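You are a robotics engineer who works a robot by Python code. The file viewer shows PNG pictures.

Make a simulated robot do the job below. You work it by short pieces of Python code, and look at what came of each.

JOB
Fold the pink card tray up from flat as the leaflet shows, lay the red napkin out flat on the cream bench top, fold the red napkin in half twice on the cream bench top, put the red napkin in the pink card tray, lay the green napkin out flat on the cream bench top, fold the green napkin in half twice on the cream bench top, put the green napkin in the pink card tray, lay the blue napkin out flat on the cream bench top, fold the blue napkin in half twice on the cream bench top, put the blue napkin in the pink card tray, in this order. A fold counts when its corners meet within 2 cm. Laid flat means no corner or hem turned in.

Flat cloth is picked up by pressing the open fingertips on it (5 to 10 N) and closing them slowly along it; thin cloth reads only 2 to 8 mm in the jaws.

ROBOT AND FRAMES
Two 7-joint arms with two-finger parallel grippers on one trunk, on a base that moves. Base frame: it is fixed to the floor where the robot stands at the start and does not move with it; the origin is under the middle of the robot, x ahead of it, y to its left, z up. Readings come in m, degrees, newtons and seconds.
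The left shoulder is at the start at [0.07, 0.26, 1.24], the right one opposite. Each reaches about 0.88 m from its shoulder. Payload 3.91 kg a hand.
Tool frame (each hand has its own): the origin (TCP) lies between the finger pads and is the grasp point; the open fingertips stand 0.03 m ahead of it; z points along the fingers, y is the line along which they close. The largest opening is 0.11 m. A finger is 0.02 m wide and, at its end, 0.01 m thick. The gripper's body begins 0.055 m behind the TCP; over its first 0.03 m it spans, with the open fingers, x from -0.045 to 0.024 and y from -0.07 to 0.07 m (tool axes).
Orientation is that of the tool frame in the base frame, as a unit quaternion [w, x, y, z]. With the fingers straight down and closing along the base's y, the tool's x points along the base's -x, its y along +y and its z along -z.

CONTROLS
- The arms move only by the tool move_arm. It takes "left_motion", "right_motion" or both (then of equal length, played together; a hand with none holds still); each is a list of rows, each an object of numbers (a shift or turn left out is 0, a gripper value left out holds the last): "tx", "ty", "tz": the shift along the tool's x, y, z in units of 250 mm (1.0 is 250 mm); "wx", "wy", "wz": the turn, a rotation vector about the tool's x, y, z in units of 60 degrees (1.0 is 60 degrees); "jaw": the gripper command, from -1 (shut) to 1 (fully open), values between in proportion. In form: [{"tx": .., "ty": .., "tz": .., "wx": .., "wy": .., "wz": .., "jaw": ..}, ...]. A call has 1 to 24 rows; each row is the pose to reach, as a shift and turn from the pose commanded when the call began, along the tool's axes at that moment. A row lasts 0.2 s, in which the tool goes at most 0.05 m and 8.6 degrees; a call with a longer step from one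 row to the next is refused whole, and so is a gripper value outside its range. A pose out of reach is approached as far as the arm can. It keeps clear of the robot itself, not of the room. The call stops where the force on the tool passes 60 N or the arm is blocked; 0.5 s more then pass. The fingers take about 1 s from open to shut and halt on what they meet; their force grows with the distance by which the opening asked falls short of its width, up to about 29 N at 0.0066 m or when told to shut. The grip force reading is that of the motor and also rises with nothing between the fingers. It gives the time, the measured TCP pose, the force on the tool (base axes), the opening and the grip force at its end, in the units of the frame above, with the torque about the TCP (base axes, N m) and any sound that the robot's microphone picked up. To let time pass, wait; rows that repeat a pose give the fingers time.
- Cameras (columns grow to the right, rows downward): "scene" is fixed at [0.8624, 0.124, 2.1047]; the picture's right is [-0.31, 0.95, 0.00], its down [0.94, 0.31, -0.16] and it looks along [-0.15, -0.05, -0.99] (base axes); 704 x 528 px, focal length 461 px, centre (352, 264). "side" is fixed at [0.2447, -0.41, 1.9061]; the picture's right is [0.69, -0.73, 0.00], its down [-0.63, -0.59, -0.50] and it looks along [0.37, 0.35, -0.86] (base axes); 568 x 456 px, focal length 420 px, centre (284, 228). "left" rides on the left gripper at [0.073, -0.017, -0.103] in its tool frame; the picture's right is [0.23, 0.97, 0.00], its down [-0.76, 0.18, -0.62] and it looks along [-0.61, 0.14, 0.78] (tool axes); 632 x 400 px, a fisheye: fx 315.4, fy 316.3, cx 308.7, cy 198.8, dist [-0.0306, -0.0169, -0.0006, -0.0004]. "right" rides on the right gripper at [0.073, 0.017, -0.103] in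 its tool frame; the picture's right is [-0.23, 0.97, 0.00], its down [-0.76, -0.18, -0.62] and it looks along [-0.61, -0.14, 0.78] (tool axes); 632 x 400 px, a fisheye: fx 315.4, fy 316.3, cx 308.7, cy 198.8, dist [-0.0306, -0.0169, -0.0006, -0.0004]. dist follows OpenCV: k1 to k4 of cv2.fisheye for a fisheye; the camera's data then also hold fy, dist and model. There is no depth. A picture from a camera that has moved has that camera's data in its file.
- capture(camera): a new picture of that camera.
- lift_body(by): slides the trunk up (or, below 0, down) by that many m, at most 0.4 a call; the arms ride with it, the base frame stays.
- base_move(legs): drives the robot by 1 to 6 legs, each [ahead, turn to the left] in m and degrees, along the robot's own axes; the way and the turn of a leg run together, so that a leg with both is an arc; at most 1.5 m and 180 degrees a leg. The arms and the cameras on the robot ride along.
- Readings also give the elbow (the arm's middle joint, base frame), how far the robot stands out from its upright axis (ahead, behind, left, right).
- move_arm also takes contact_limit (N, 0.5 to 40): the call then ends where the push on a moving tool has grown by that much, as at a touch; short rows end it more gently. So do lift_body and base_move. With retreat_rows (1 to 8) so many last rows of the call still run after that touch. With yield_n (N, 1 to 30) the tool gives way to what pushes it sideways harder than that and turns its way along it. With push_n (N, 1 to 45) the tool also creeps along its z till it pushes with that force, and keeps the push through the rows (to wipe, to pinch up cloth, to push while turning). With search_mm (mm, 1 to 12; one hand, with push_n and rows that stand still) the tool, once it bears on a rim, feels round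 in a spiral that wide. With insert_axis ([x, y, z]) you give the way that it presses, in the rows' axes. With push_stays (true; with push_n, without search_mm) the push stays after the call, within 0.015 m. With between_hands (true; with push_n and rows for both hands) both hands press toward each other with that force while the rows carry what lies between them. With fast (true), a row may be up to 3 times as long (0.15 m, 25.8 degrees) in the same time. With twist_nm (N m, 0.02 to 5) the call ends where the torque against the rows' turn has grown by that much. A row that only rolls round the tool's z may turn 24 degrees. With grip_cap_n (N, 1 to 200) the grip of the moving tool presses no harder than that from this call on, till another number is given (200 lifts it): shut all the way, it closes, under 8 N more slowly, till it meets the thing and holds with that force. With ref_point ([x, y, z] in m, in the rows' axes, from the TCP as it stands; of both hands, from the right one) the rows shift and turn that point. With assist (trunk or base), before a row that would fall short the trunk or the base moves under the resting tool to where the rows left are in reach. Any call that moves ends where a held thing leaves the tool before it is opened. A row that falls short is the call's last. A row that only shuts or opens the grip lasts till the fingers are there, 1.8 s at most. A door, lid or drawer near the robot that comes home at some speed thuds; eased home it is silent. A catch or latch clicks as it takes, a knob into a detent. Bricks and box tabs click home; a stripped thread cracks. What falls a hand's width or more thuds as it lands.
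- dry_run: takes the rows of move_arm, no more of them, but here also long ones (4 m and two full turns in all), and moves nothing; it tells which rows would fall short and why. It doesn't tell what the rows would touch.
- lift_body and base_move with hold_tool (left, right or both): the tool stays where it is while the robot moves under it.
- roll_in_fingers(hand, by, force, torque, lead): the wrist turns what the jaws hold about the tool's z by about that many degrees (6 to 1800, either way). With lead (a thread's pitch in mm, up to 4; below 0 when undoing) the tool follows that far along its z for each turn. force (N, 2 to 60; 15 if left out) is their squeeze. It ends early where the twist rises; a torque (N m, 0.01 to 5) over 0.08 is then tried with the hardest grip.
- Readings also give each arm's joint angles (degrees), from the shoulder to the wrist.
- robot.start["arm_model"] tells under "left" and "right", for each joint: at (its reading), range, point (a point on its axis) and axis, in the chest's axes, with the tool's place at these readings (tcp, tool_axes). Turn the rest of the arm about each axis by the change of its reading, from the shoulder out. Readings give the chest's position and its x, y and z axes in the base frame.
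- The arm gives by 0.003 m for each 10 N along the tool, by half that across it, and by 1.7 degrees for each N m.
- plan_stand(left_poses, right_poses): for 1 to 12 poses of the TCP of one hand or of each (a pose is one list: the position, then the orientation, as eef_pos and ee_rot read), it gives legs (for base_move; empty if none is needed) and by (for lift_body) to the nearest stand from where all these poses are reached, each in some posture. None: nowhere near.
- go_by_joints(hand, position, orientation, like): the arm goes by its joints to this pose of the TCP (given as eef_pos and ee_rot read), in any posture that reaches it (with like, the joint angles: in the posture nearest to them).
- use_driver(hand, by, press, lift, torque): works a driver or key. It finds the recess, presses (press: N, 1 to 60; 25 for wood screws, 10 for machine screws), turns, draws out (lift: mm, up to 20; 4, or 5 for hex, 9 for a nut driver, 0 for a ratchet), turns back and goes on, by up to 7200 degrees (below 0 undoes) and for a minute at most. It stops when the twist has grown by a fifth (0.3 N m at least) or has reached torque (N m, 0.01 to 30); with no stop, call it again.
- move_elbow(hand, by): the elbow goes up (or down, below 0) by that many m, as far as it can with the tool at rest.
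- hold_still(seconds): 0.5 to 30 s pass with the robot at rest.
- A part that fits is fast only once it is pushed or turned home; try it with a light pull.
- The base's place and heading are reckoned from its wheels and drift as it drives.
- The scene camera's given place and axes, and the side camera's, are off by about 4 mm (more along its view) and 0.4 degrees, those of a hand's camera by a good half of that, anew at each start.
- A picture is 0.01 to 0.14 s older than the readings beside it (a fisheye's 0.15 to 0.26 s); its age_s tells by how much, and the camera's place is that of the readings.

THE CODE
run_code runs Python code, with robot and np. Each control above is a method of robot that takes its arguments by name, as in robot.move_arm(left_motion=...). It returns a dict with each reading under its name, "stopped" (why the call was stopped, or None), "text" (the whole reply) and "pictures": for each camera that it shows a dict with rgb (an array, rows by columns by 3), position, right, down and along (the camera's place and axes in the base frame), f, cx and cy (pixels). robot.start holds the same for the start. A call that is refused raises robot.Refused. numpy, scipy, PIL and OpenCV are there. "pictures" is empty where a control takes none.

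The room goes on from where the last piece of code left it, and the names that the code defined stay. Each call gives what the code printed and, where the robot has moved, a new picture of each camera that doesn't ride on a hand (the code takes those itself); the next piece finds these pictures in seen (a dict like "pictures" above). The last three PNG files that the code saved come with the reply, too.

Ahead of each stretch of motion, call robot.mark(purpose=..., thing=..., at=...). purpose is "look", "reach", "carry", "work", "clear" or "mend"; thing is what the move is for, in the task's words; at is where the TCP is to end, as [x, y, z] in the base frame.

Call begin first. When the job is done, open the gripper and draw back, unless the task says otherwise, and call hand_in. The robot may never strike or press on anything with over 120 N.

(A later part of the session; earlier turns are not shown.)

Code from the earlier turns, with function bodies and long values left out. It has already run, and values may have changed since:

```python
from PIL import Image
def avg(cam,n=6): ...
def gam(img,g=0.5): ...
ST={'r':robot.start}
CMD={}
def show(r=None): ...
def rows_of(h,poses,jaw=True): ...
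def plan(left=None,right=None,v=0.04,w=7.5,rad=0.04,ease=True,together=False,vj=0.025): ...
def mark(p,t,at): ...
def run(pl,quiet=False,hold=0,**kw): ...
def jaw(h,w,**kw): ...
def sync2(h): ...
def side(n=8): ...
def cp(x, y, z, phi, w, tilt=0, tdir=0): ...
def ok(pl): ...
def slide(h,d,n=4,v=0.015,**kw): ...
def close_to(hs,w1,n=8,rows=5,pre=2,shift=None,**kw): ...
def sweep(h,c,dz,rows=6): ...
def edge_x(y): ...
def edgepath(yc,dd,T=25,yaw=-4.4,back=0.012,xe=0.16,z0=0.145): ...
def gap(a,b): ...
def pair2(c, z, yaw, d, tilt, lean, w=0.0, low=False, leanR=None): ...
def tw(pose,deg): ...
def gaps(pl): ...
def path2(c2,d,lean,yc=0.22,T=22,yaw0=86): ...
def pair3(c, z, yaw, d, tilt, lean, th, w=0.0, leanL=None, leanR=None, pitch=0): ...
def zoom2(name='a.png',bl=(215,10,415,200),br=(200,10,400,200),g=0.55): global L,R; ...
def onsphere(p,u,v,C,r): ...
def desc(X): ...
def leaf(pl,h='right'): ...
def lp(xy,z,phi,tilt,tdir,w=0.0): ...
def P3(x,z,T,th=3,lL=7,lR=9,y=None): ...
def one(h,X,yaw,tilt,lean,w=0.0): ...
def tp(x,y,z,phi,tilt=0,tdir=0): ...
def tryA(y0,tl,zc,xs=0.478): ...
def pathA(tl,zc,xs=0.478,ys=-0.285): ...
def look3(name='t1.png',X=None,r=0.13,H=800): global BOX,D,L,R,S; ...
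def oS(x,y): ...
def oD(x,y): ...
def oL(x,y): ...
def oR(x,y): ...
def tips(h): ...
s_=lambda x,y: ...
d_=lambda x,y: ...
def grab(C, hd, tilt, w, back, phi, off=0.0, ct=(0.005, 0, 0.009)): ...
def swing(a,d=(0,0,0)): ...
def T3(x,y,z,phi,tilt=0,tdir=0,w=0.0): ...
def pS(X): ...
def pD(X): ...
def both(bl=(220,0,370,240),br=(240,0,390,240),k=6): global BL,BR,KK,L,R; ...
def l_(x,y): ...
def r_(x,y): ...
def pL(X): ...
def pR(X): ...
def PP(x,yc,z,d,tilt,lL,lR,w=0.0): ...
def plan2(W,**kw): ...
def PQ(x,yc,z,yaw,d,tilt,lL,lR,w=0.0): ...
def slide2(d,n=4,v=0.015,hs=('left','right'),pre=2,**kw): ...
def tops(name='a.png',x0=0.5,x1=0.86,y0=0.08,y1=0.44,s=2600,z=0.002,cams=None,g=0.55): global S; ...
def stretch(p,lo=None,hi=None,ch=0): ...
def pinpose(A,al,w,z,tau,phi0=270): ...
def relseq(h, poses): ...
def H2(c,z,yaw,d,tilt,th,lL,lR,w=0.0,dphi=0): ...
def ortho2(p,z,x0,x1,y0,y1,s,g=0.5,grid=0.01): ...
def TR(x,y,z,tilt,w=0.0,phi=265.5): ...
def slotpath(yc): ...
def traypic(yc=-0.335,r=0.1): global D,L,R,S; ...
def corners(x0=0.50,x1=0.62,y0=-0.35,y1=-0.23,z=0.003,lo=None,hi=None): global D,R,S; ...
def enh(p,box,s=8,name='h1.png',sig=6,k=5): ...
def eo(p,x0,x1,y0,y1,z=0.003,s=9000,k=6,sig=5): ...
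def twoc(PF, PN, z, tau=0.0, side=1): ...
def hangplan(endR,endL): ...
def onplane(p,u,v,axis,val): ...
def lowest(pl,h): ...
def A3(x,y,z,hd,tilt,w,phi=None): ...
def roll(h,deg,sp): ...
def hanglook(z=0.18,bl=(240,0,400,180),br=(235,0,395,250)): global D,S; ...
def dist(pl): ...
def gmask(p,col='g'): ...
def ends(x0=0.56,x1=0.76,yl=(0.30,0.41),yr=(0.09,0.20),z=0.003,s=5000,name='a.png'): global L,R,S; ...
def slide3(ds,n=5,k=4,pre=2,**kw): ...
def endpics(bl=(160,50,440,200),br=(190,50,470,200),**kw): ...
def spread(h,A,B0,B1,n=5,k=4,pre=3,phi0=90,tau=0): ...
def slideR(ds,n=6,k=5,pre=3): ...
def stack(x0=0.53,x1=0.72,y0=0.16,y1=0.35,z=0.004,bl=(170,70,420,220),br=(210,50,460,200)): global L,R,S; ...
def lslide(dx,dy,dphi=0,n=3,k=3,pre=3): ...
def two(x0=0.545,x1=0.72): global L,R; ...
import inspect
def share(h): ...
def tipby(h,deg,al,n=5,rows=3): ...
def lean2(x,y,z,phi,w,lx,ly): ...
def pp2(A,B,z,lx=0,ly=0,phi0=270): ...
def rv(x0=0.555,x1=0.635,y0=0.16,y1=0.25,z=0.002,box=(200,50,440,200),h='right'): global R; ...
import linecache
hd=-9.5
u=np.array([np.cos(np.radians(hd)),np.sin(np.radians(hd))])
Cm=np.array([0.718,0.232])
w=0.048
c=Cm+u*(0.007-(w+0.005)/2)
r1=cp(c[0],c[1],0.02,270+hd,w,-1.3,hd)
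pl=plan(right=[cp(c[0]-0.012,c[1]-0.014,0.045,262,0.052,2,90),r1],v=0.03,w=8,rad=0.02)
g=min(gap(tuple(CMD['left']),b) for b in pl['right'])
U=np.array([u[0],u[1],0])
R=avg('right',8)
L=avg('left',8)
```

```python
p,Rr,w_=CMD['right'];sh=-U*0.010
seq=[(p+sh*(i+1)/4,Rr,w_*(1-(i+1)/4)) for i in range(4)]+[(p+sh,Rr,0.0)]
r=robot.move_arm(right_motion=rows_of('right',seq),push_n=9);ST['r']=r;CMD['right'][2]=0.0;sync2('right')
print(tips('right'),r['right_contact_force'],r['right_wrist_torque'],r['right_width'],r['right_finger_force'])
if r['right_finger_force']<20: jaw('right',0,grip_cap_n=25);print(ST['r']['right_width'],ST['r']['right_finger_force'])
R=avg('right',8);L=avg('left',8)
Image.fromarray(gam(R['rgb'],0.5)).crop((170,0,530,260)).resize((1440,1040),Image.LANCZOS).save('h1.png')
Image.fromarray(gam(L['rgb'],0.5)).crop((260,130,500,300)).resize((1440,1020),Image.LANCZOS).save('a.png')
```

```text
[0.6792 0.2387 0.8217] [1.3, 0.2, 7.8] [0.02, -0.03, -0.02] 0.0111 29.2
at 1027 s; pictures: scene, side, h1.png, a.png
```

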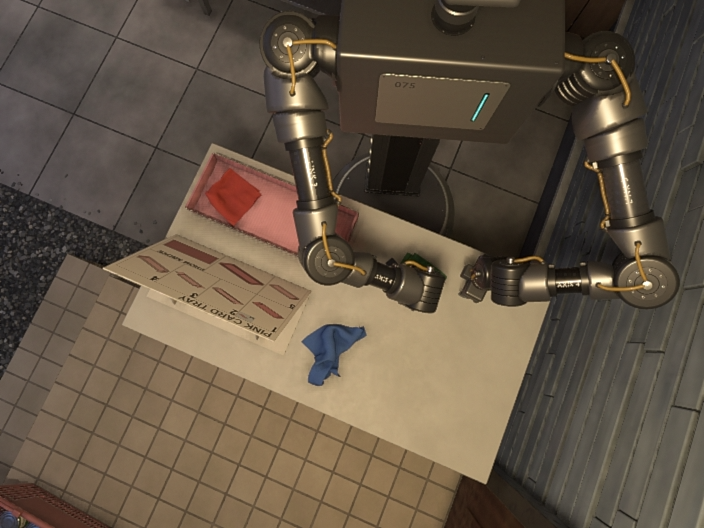

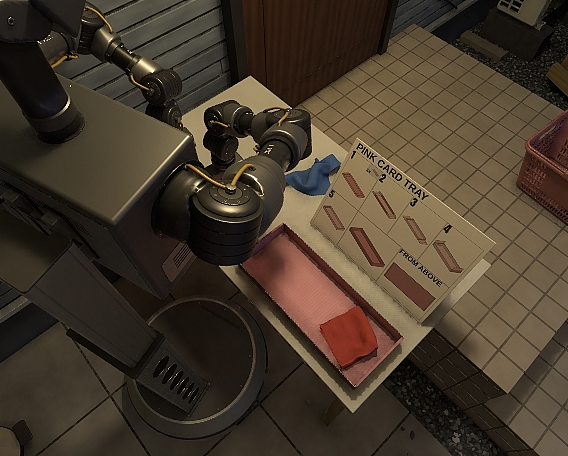

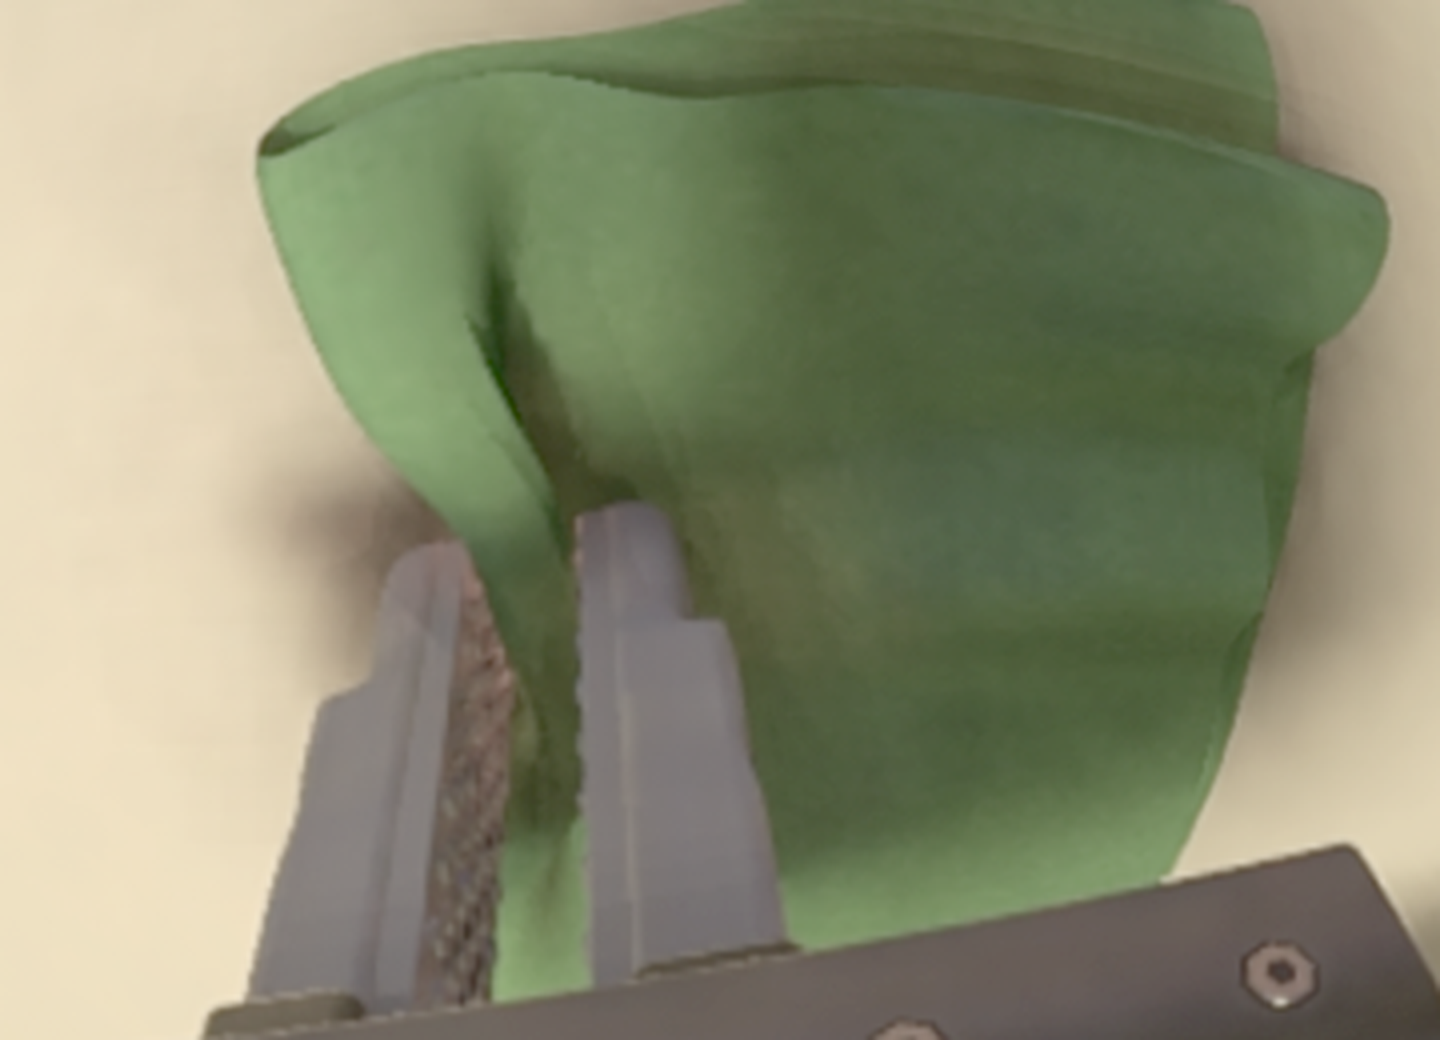

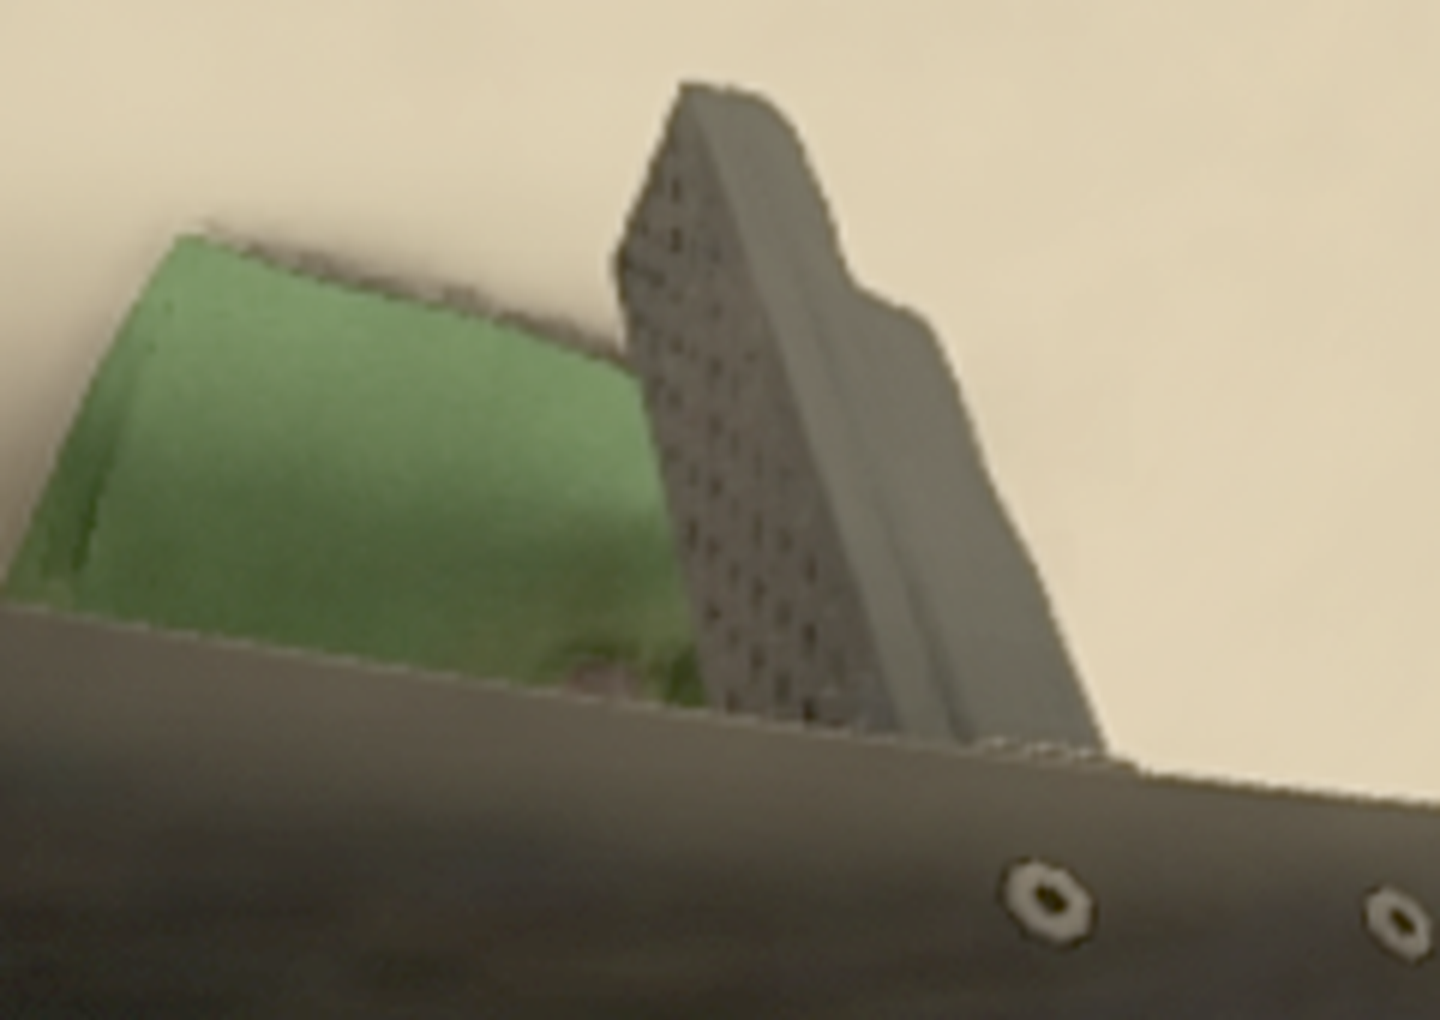

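```python
t=tips('right')
mark('carry','green napkin',T3(t[0]-0.008,t[1],0.035,261,-5,hd)[0]);run(plan(right=[T3(t[0]-0.002,t[1],0.015,260.5,-2,hd),T3(t[0]-0.008,t[1],0.035,261,-5,hd)],v=0.012),quiet=True)
r=ST['r'];print(tips('right'),r['right_contact_force'],r['right_width'],r['right_finger_force'])
R=avg('right',8);L=avg('left',8);D=side(8)
Image.fromarray(gam(R['rgb'],0.5)).crop((170,0,530,260)).resize((1440,1040),Image.LANCZOS).save('h1.png')
Image.fromarray(gam(L['rgb'],0.5)).crop((260,130,500,300)).resize((1440,1020),Image.LANCZOS).save('a.png')
```

```text
[0.67   0.2389 0.8535] [-0.2, -0.4, -1.1] 0.0032 5.6
at 1028 s; pictures: scene, side, h1.png, a.png
```

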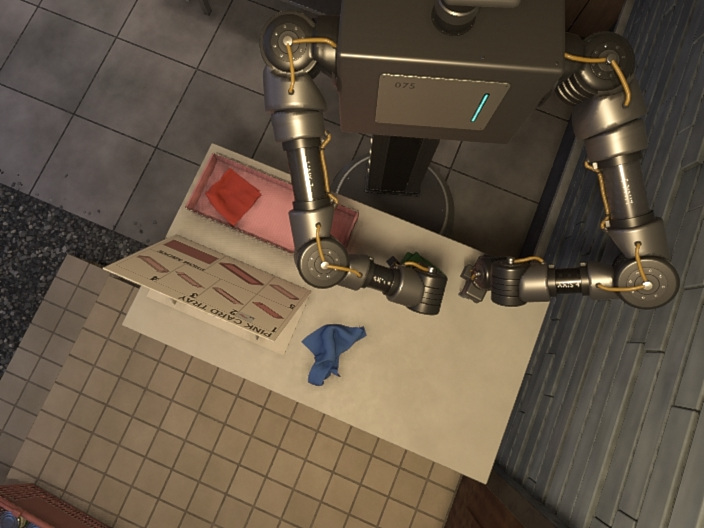

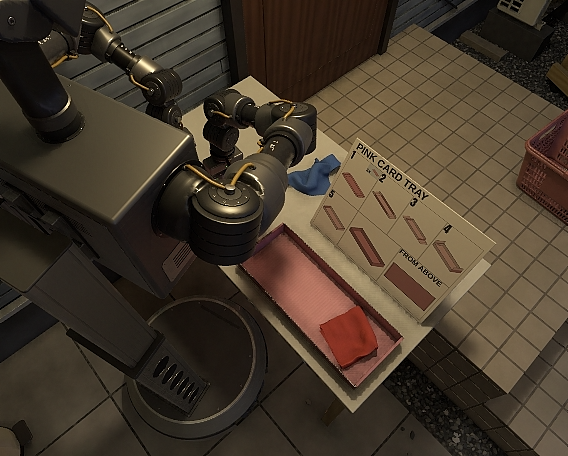

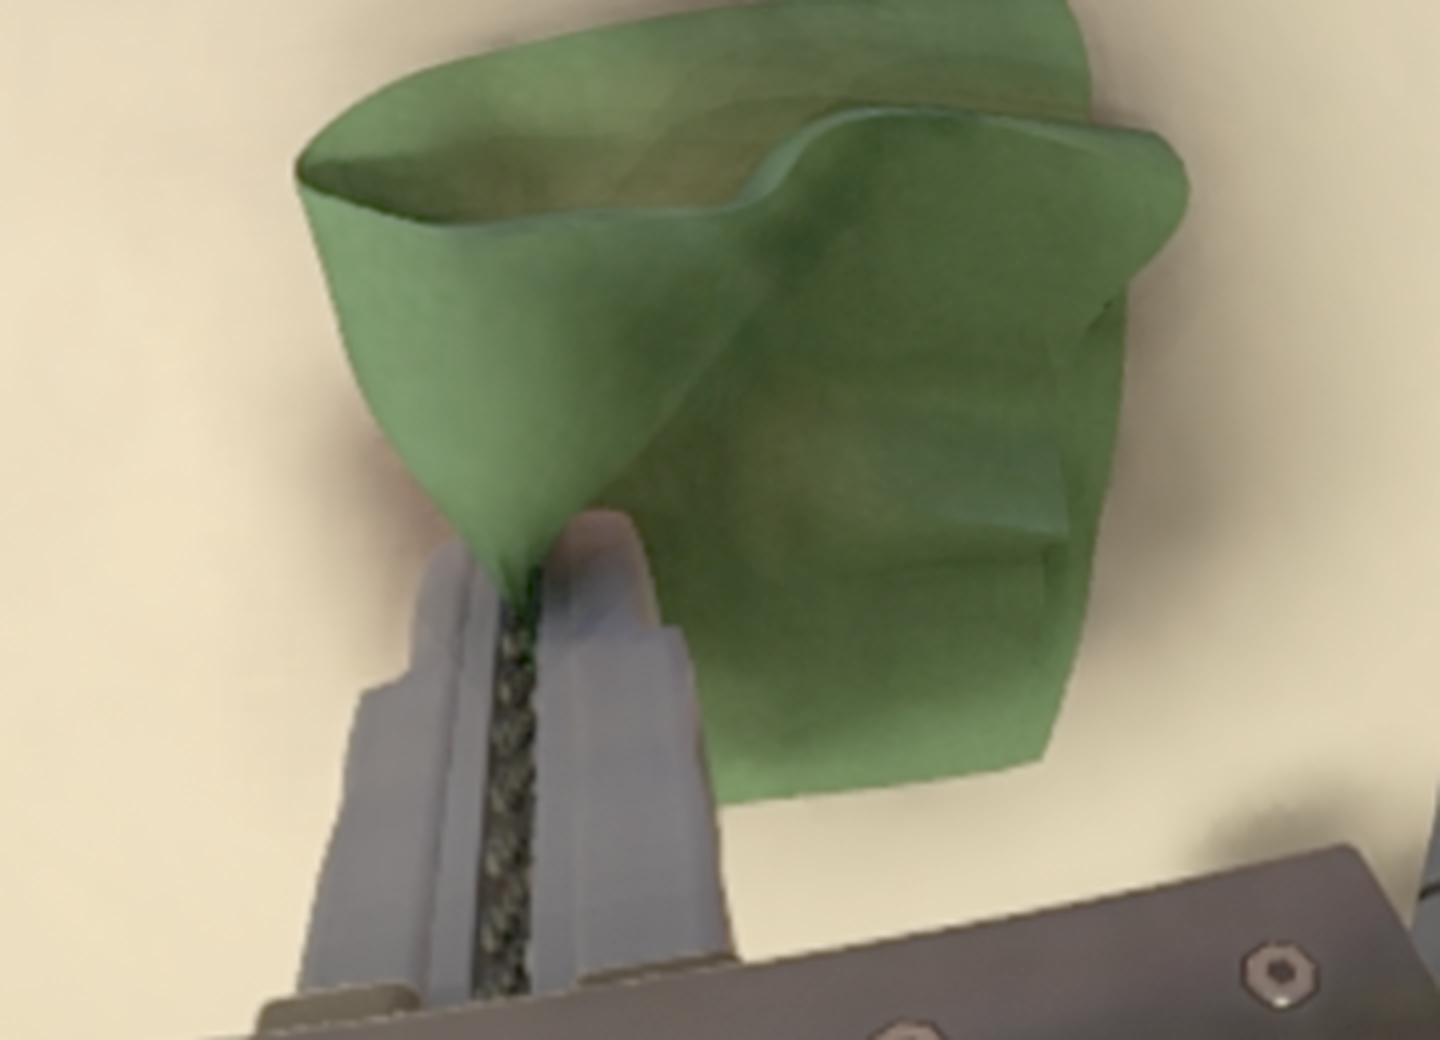

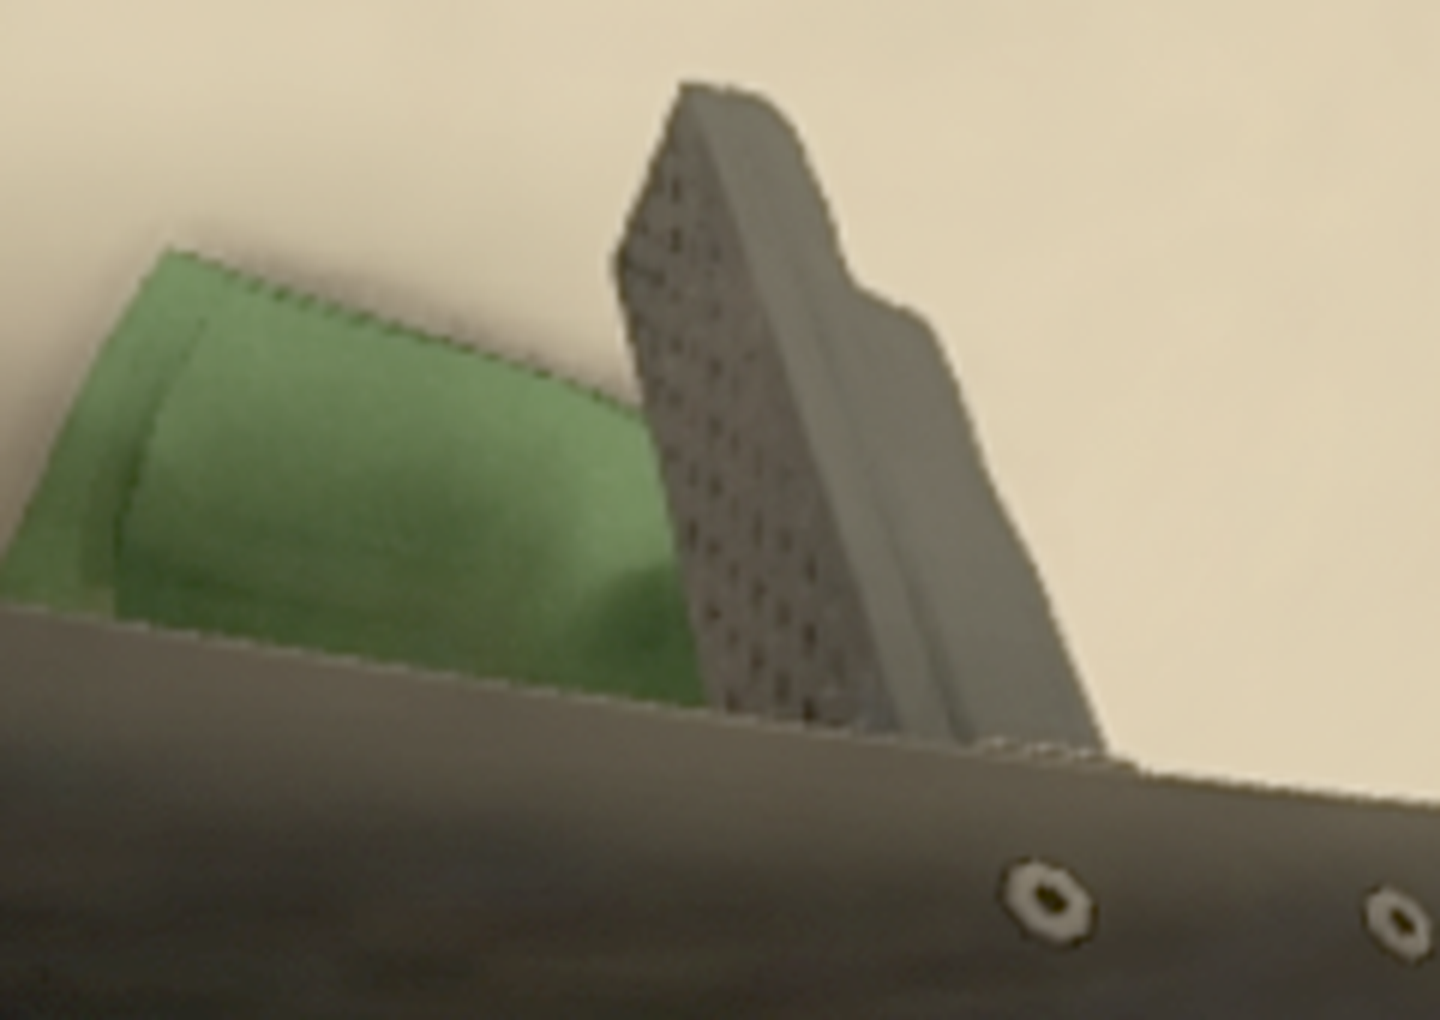

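```python
jaw('right',0,grip_cap_n=25);print(ST['r']['right_width'],ST['r']['right_finger_force'])
stack(0.55,0.75,0.15,0.35,z=0.003,bl=(260,130,510,280),br=(330,20,530,220))
```

```text
0.0027 28.4
at 1029 s; pictures: scene, side, a.png, c.png
```

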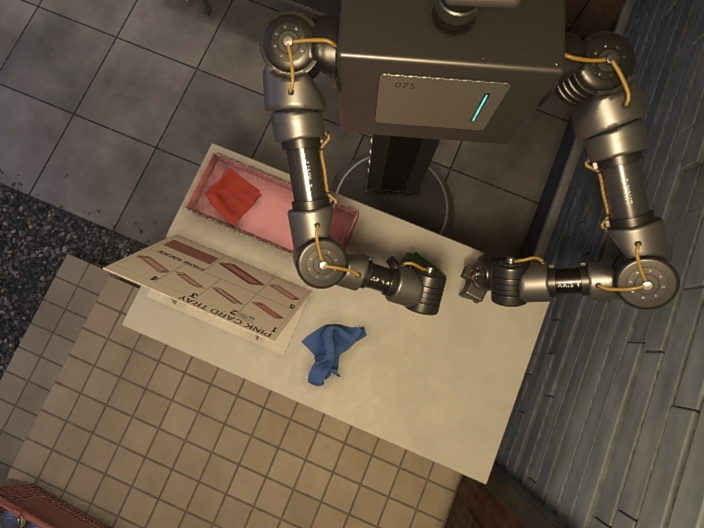

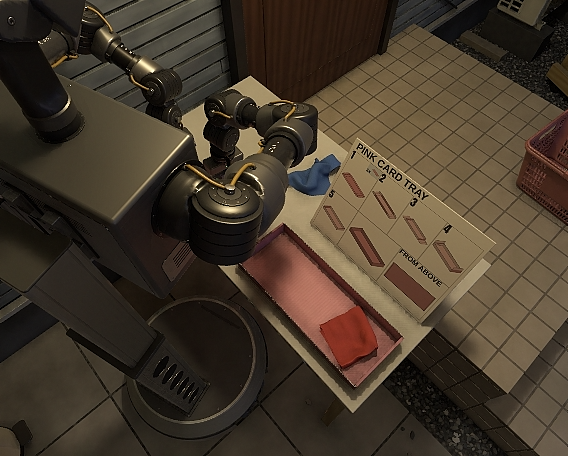

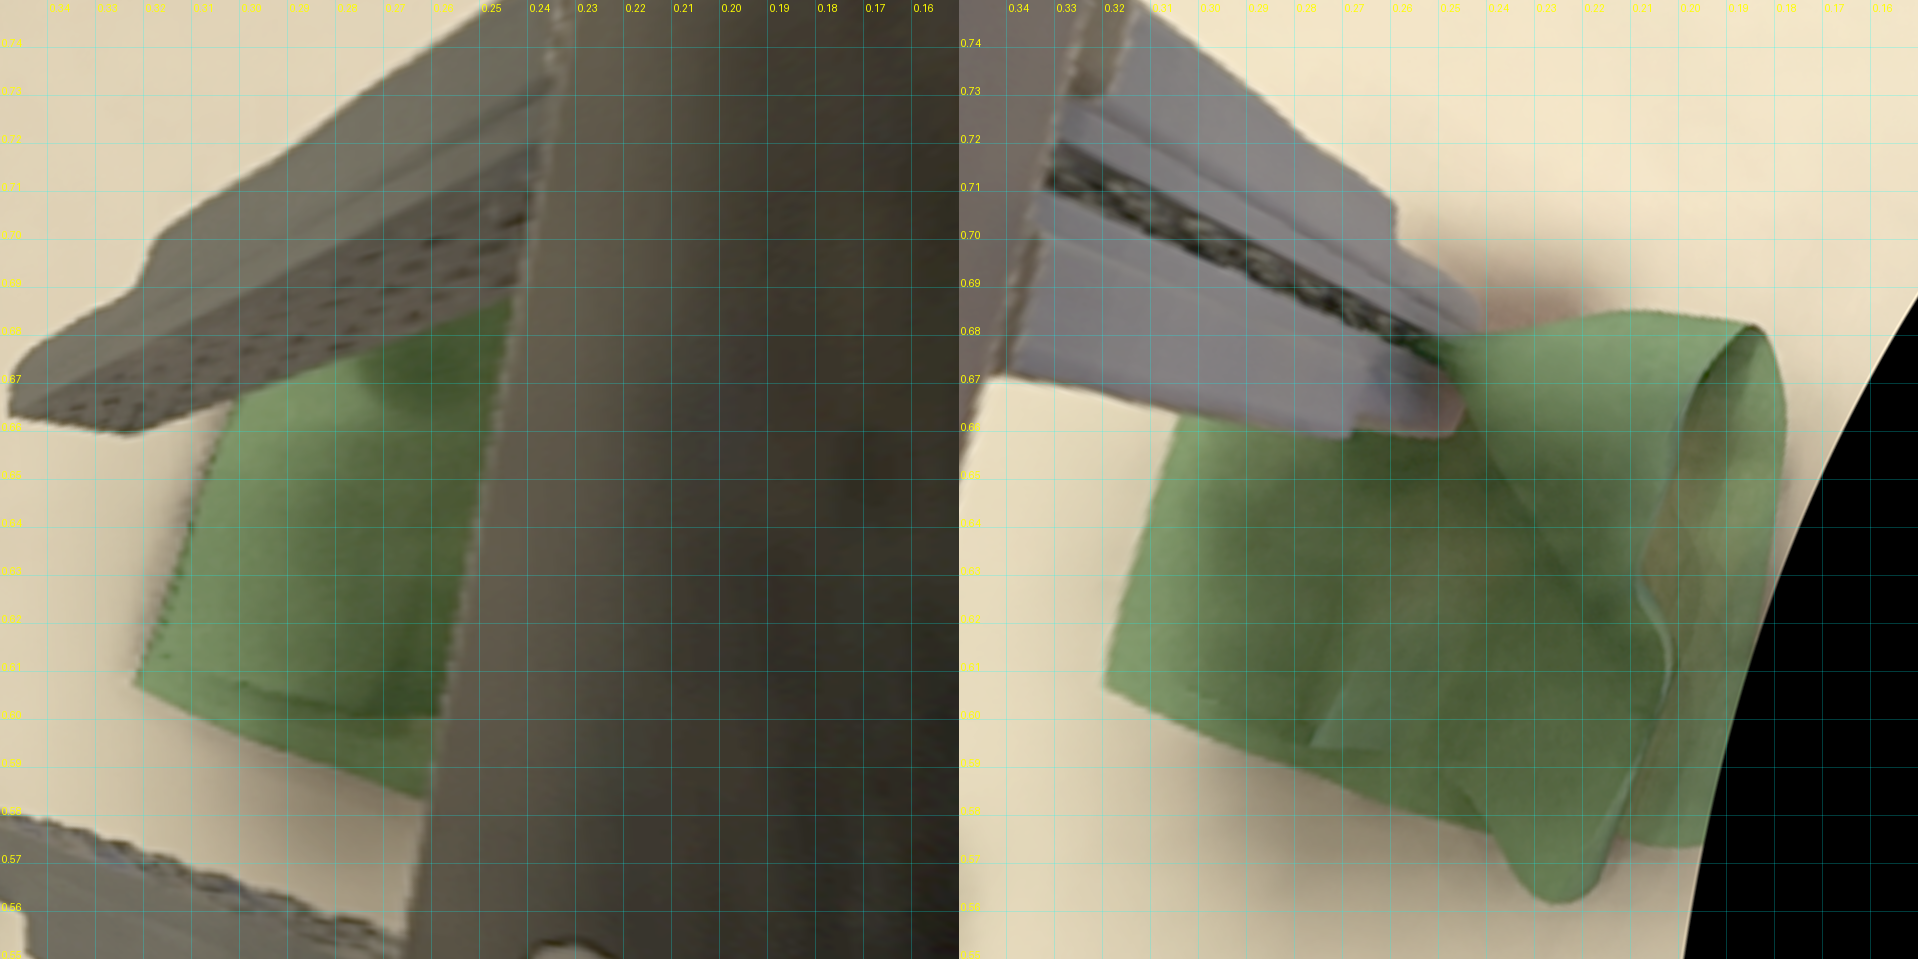

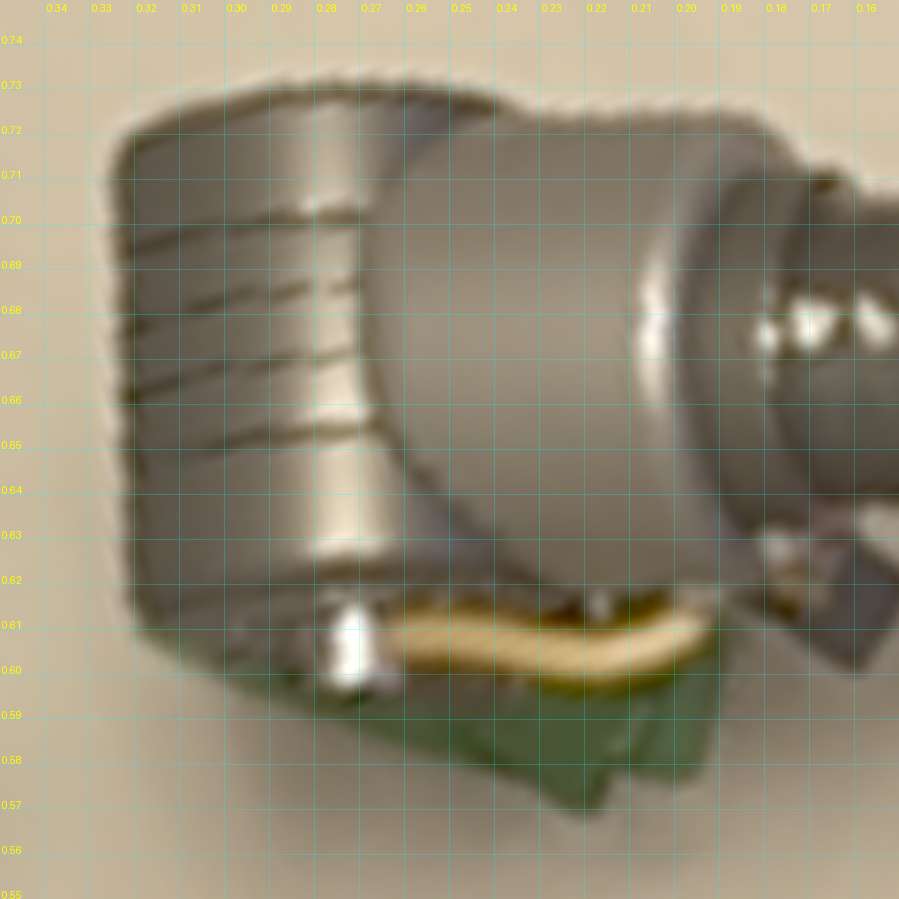

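```python
t=tips('right');hd2=-14;U=np.array([np.cos(np.radians(hd2)),np.sin(np.radians(hd2)),0])
W=[T3(0.669,0.239,0.018,259,-3,hd2),T3(0.669,0.239,0.005,258,-0.5,hd2)]
mark('mend','green napkin',W[-1][0]);run(plan(right=W,v=0.012),quiet=True)
R=avg('right',8);Image.fromarray(gam(R['rgb'],0.5)).crop((170,0,530,260)).resize((1440,1040),Image.LANCZOS).save('b.png')
close_to('right',0.04,6,6,pre=3,shift={'right':U*0.0185},grip_cap_n=200)
show();share('right')
R=avg('right',8);L=avg('left',8)
Image.fromarray(gam(R['rgb'],0.5)).crop((170,0,530,260)).resize((1440,1040),Image.LANCZOS).save('h1.png')
Image.fromarray(gam(L['rgb'],0.5)).crop((260,130,500,300)).resize((1440,1020),Image.LANCZOS).save('a.png')
```

```text
t 1032.5 stopped None {}
left [0.6182 0.3739 0.9023] z [ 0.002 -0.043 -0.999] phi 80.2 F [-0.4, -0.4, 0.3] w 0.0594 g 0.1 
    q [75.2, 26.6, -115.9, 111.7, -61.3, -23.2, 58.1] el [0.5843, 0.5936, 1.2681]
right [0.6863 0.235  0.8538] z [-0.012 -0.002 -1.   ] phi -102.0 F [0.6, -0.7, -0.2] w 0.0402 g 0.1 
    q [64.6, -6.7, -106.2, 71.4, -69.7, -19.0, 103.7] el [0.72, 0.0228, 1.203]
right F [ 0.6 -0.7 -0.2] T [ 0.03 -0.03 -0.01] centre of push (tool x,y) 0.2702 0.0052 base [ 0.6246 -0.0282  0.8249]
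at 1033 s; pictures: scene, side, b.png, h1.png, a.png
```

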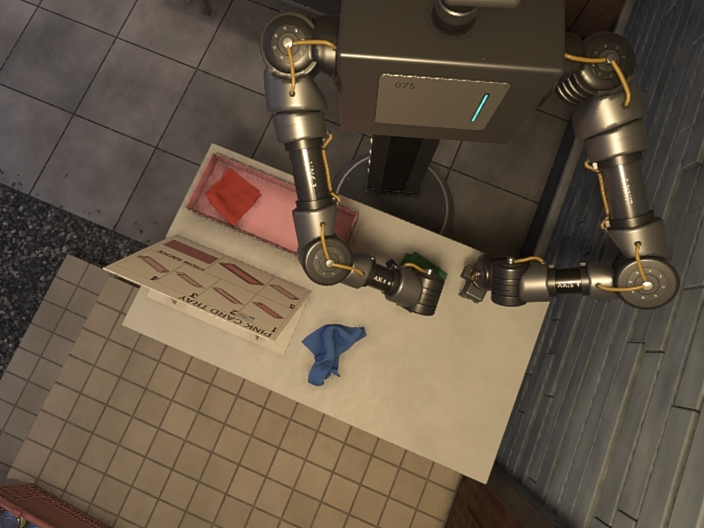

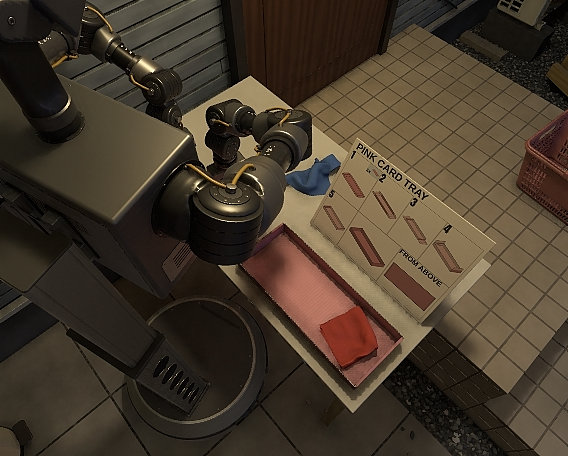

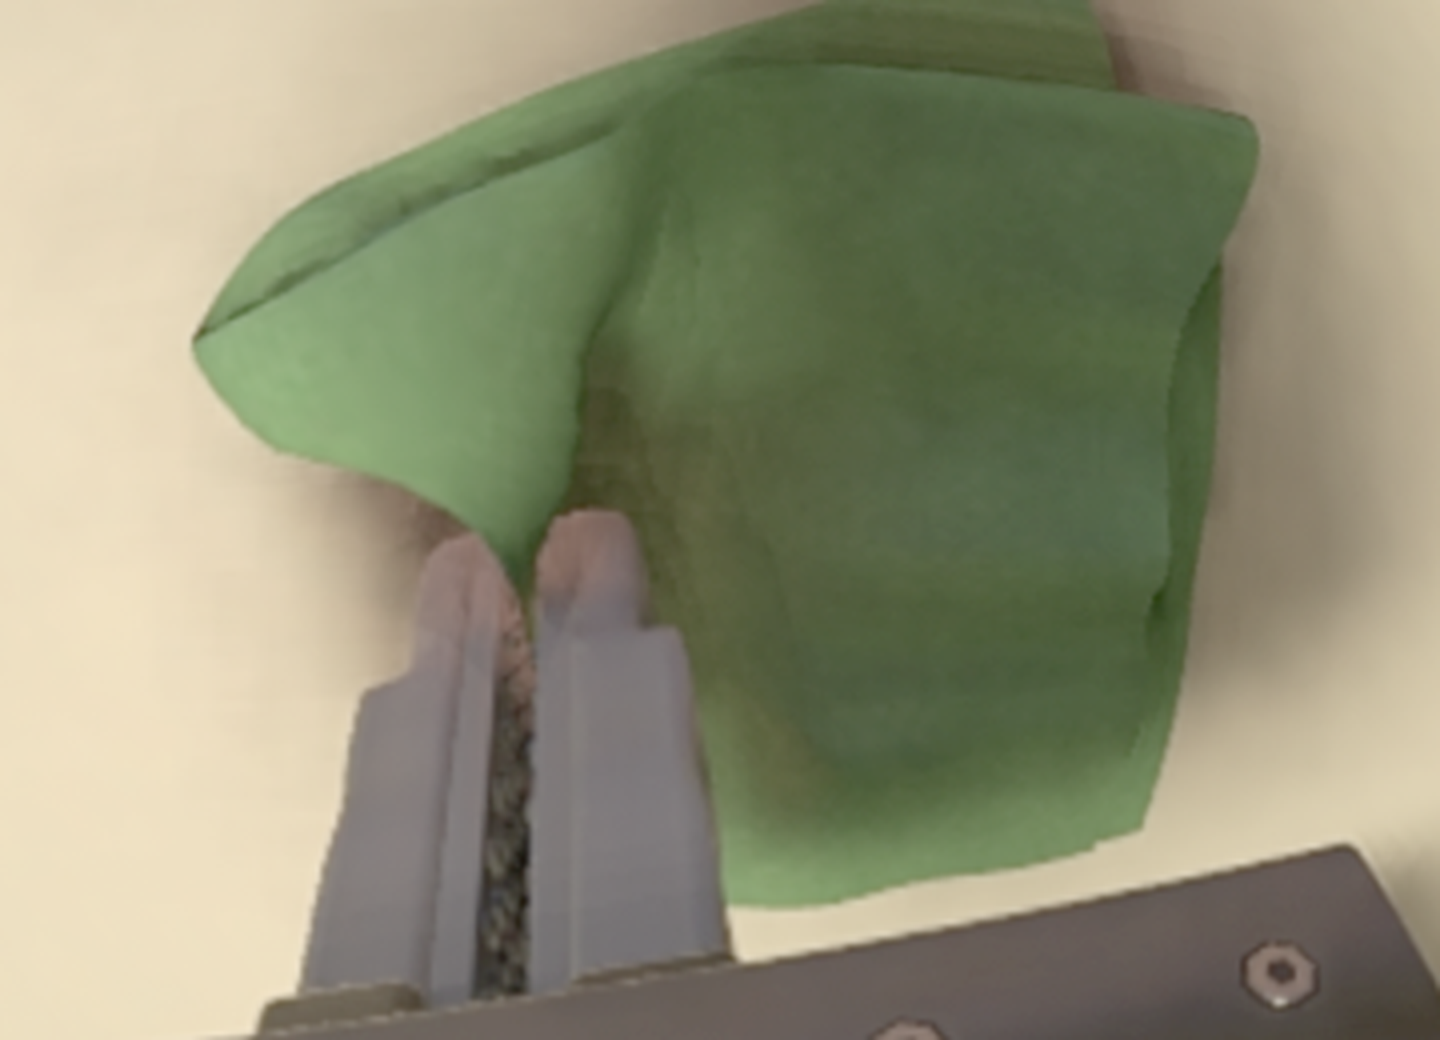

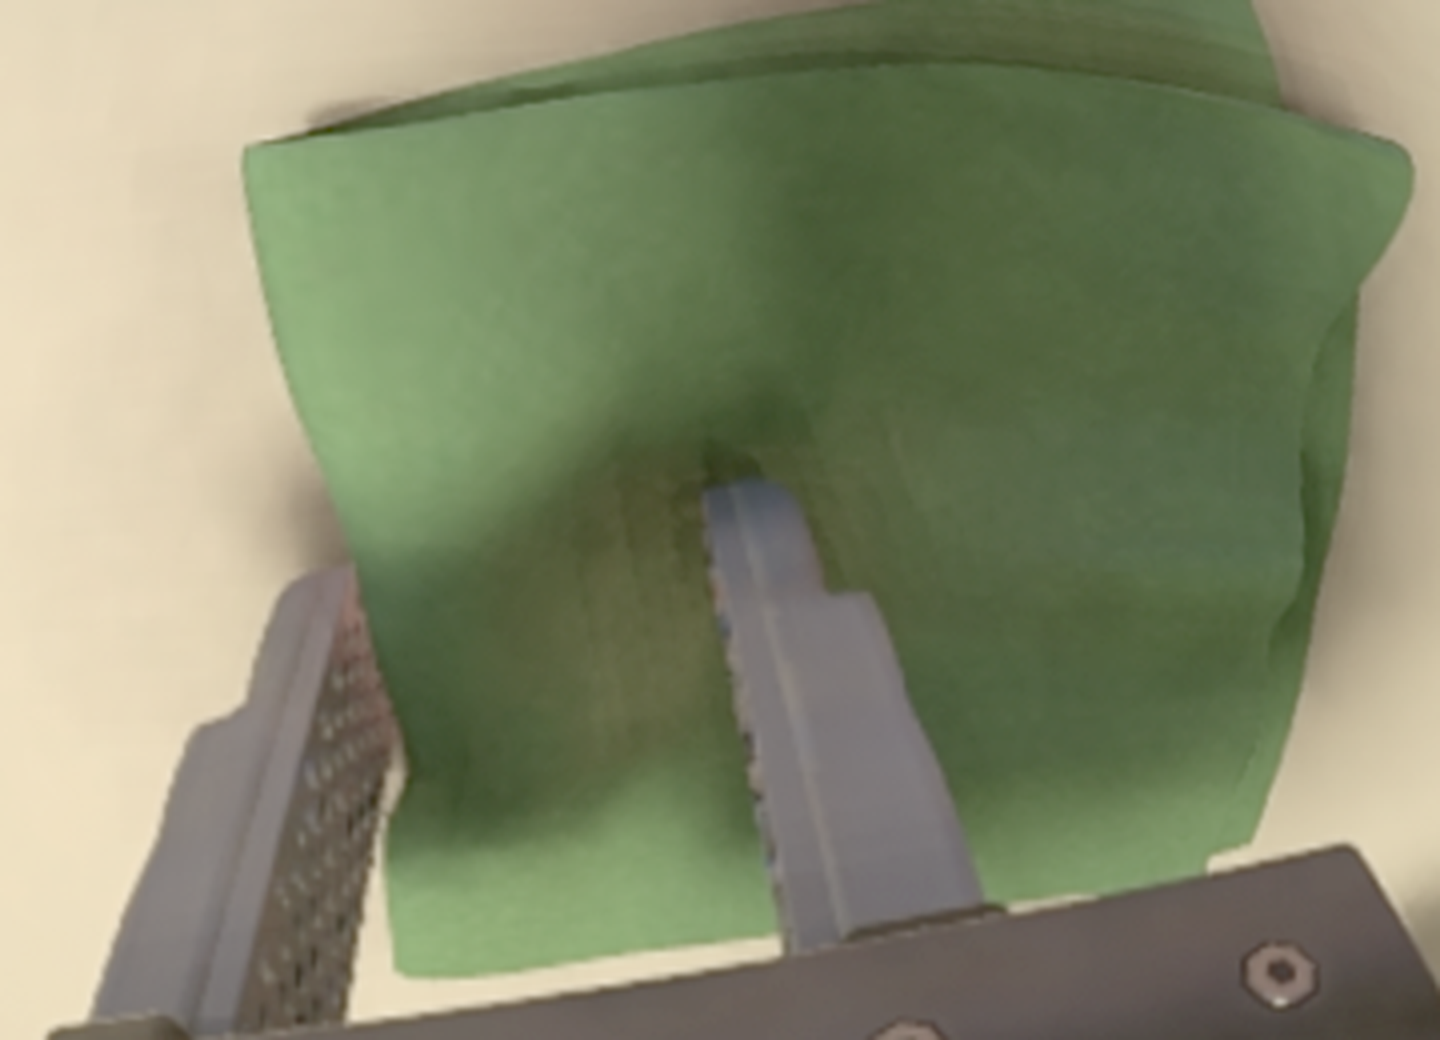

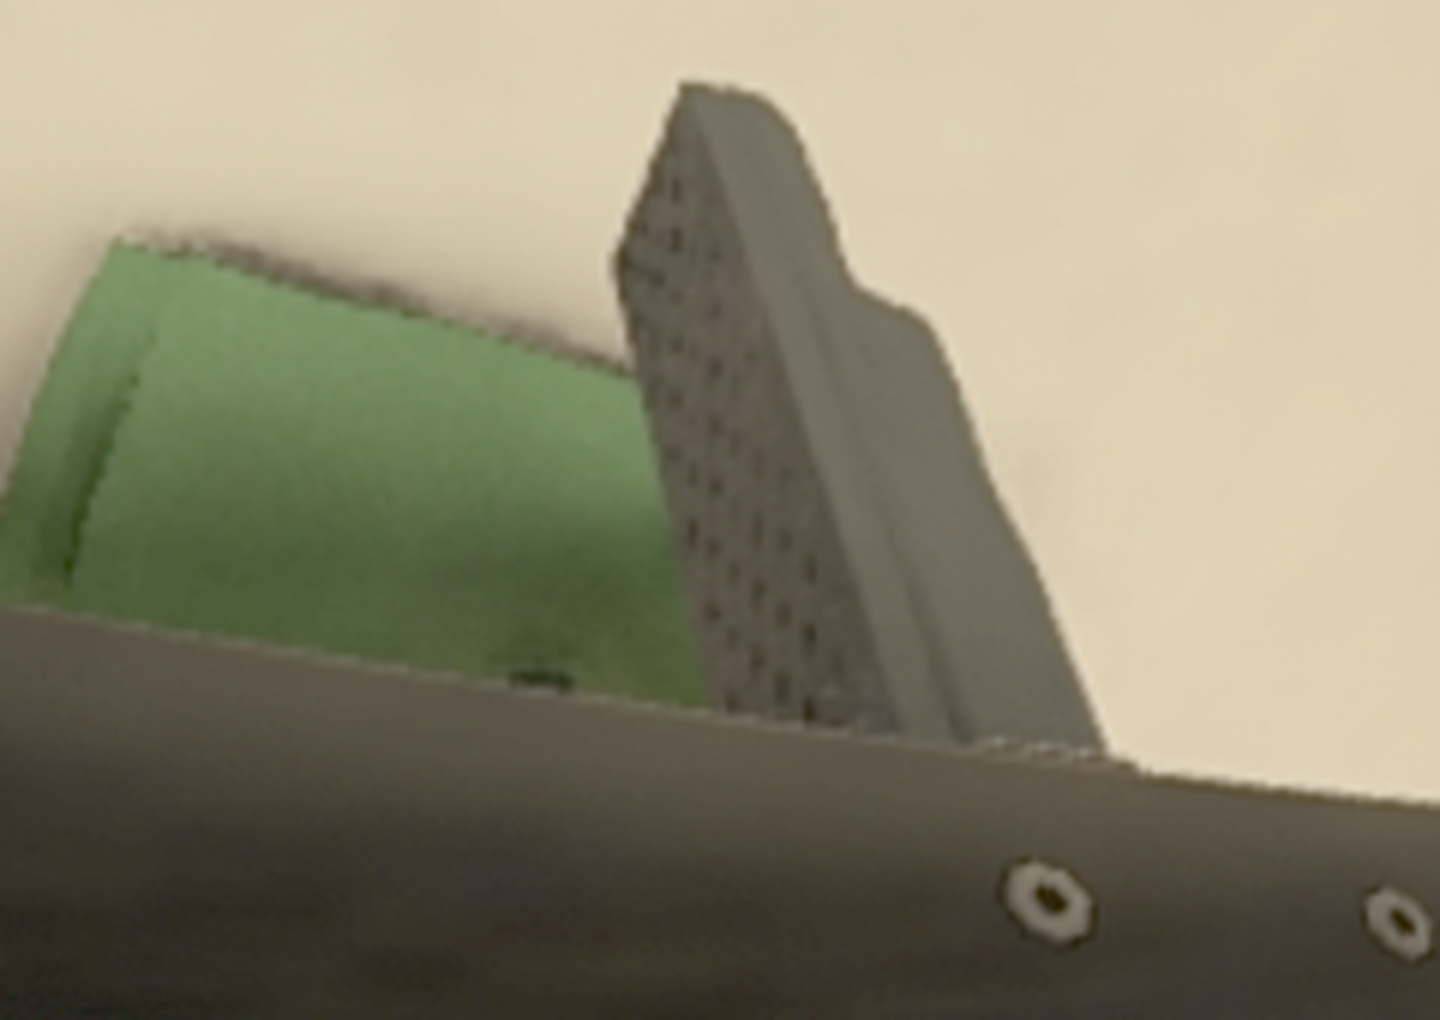

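```python
stack(0.54,0.74,0.15,0.35,z=0.003,bl=(250,140,400,240),br=(400,0,540,230))
```

```text
at 1033 s; pictures: a.png, h1.png, c.png
```

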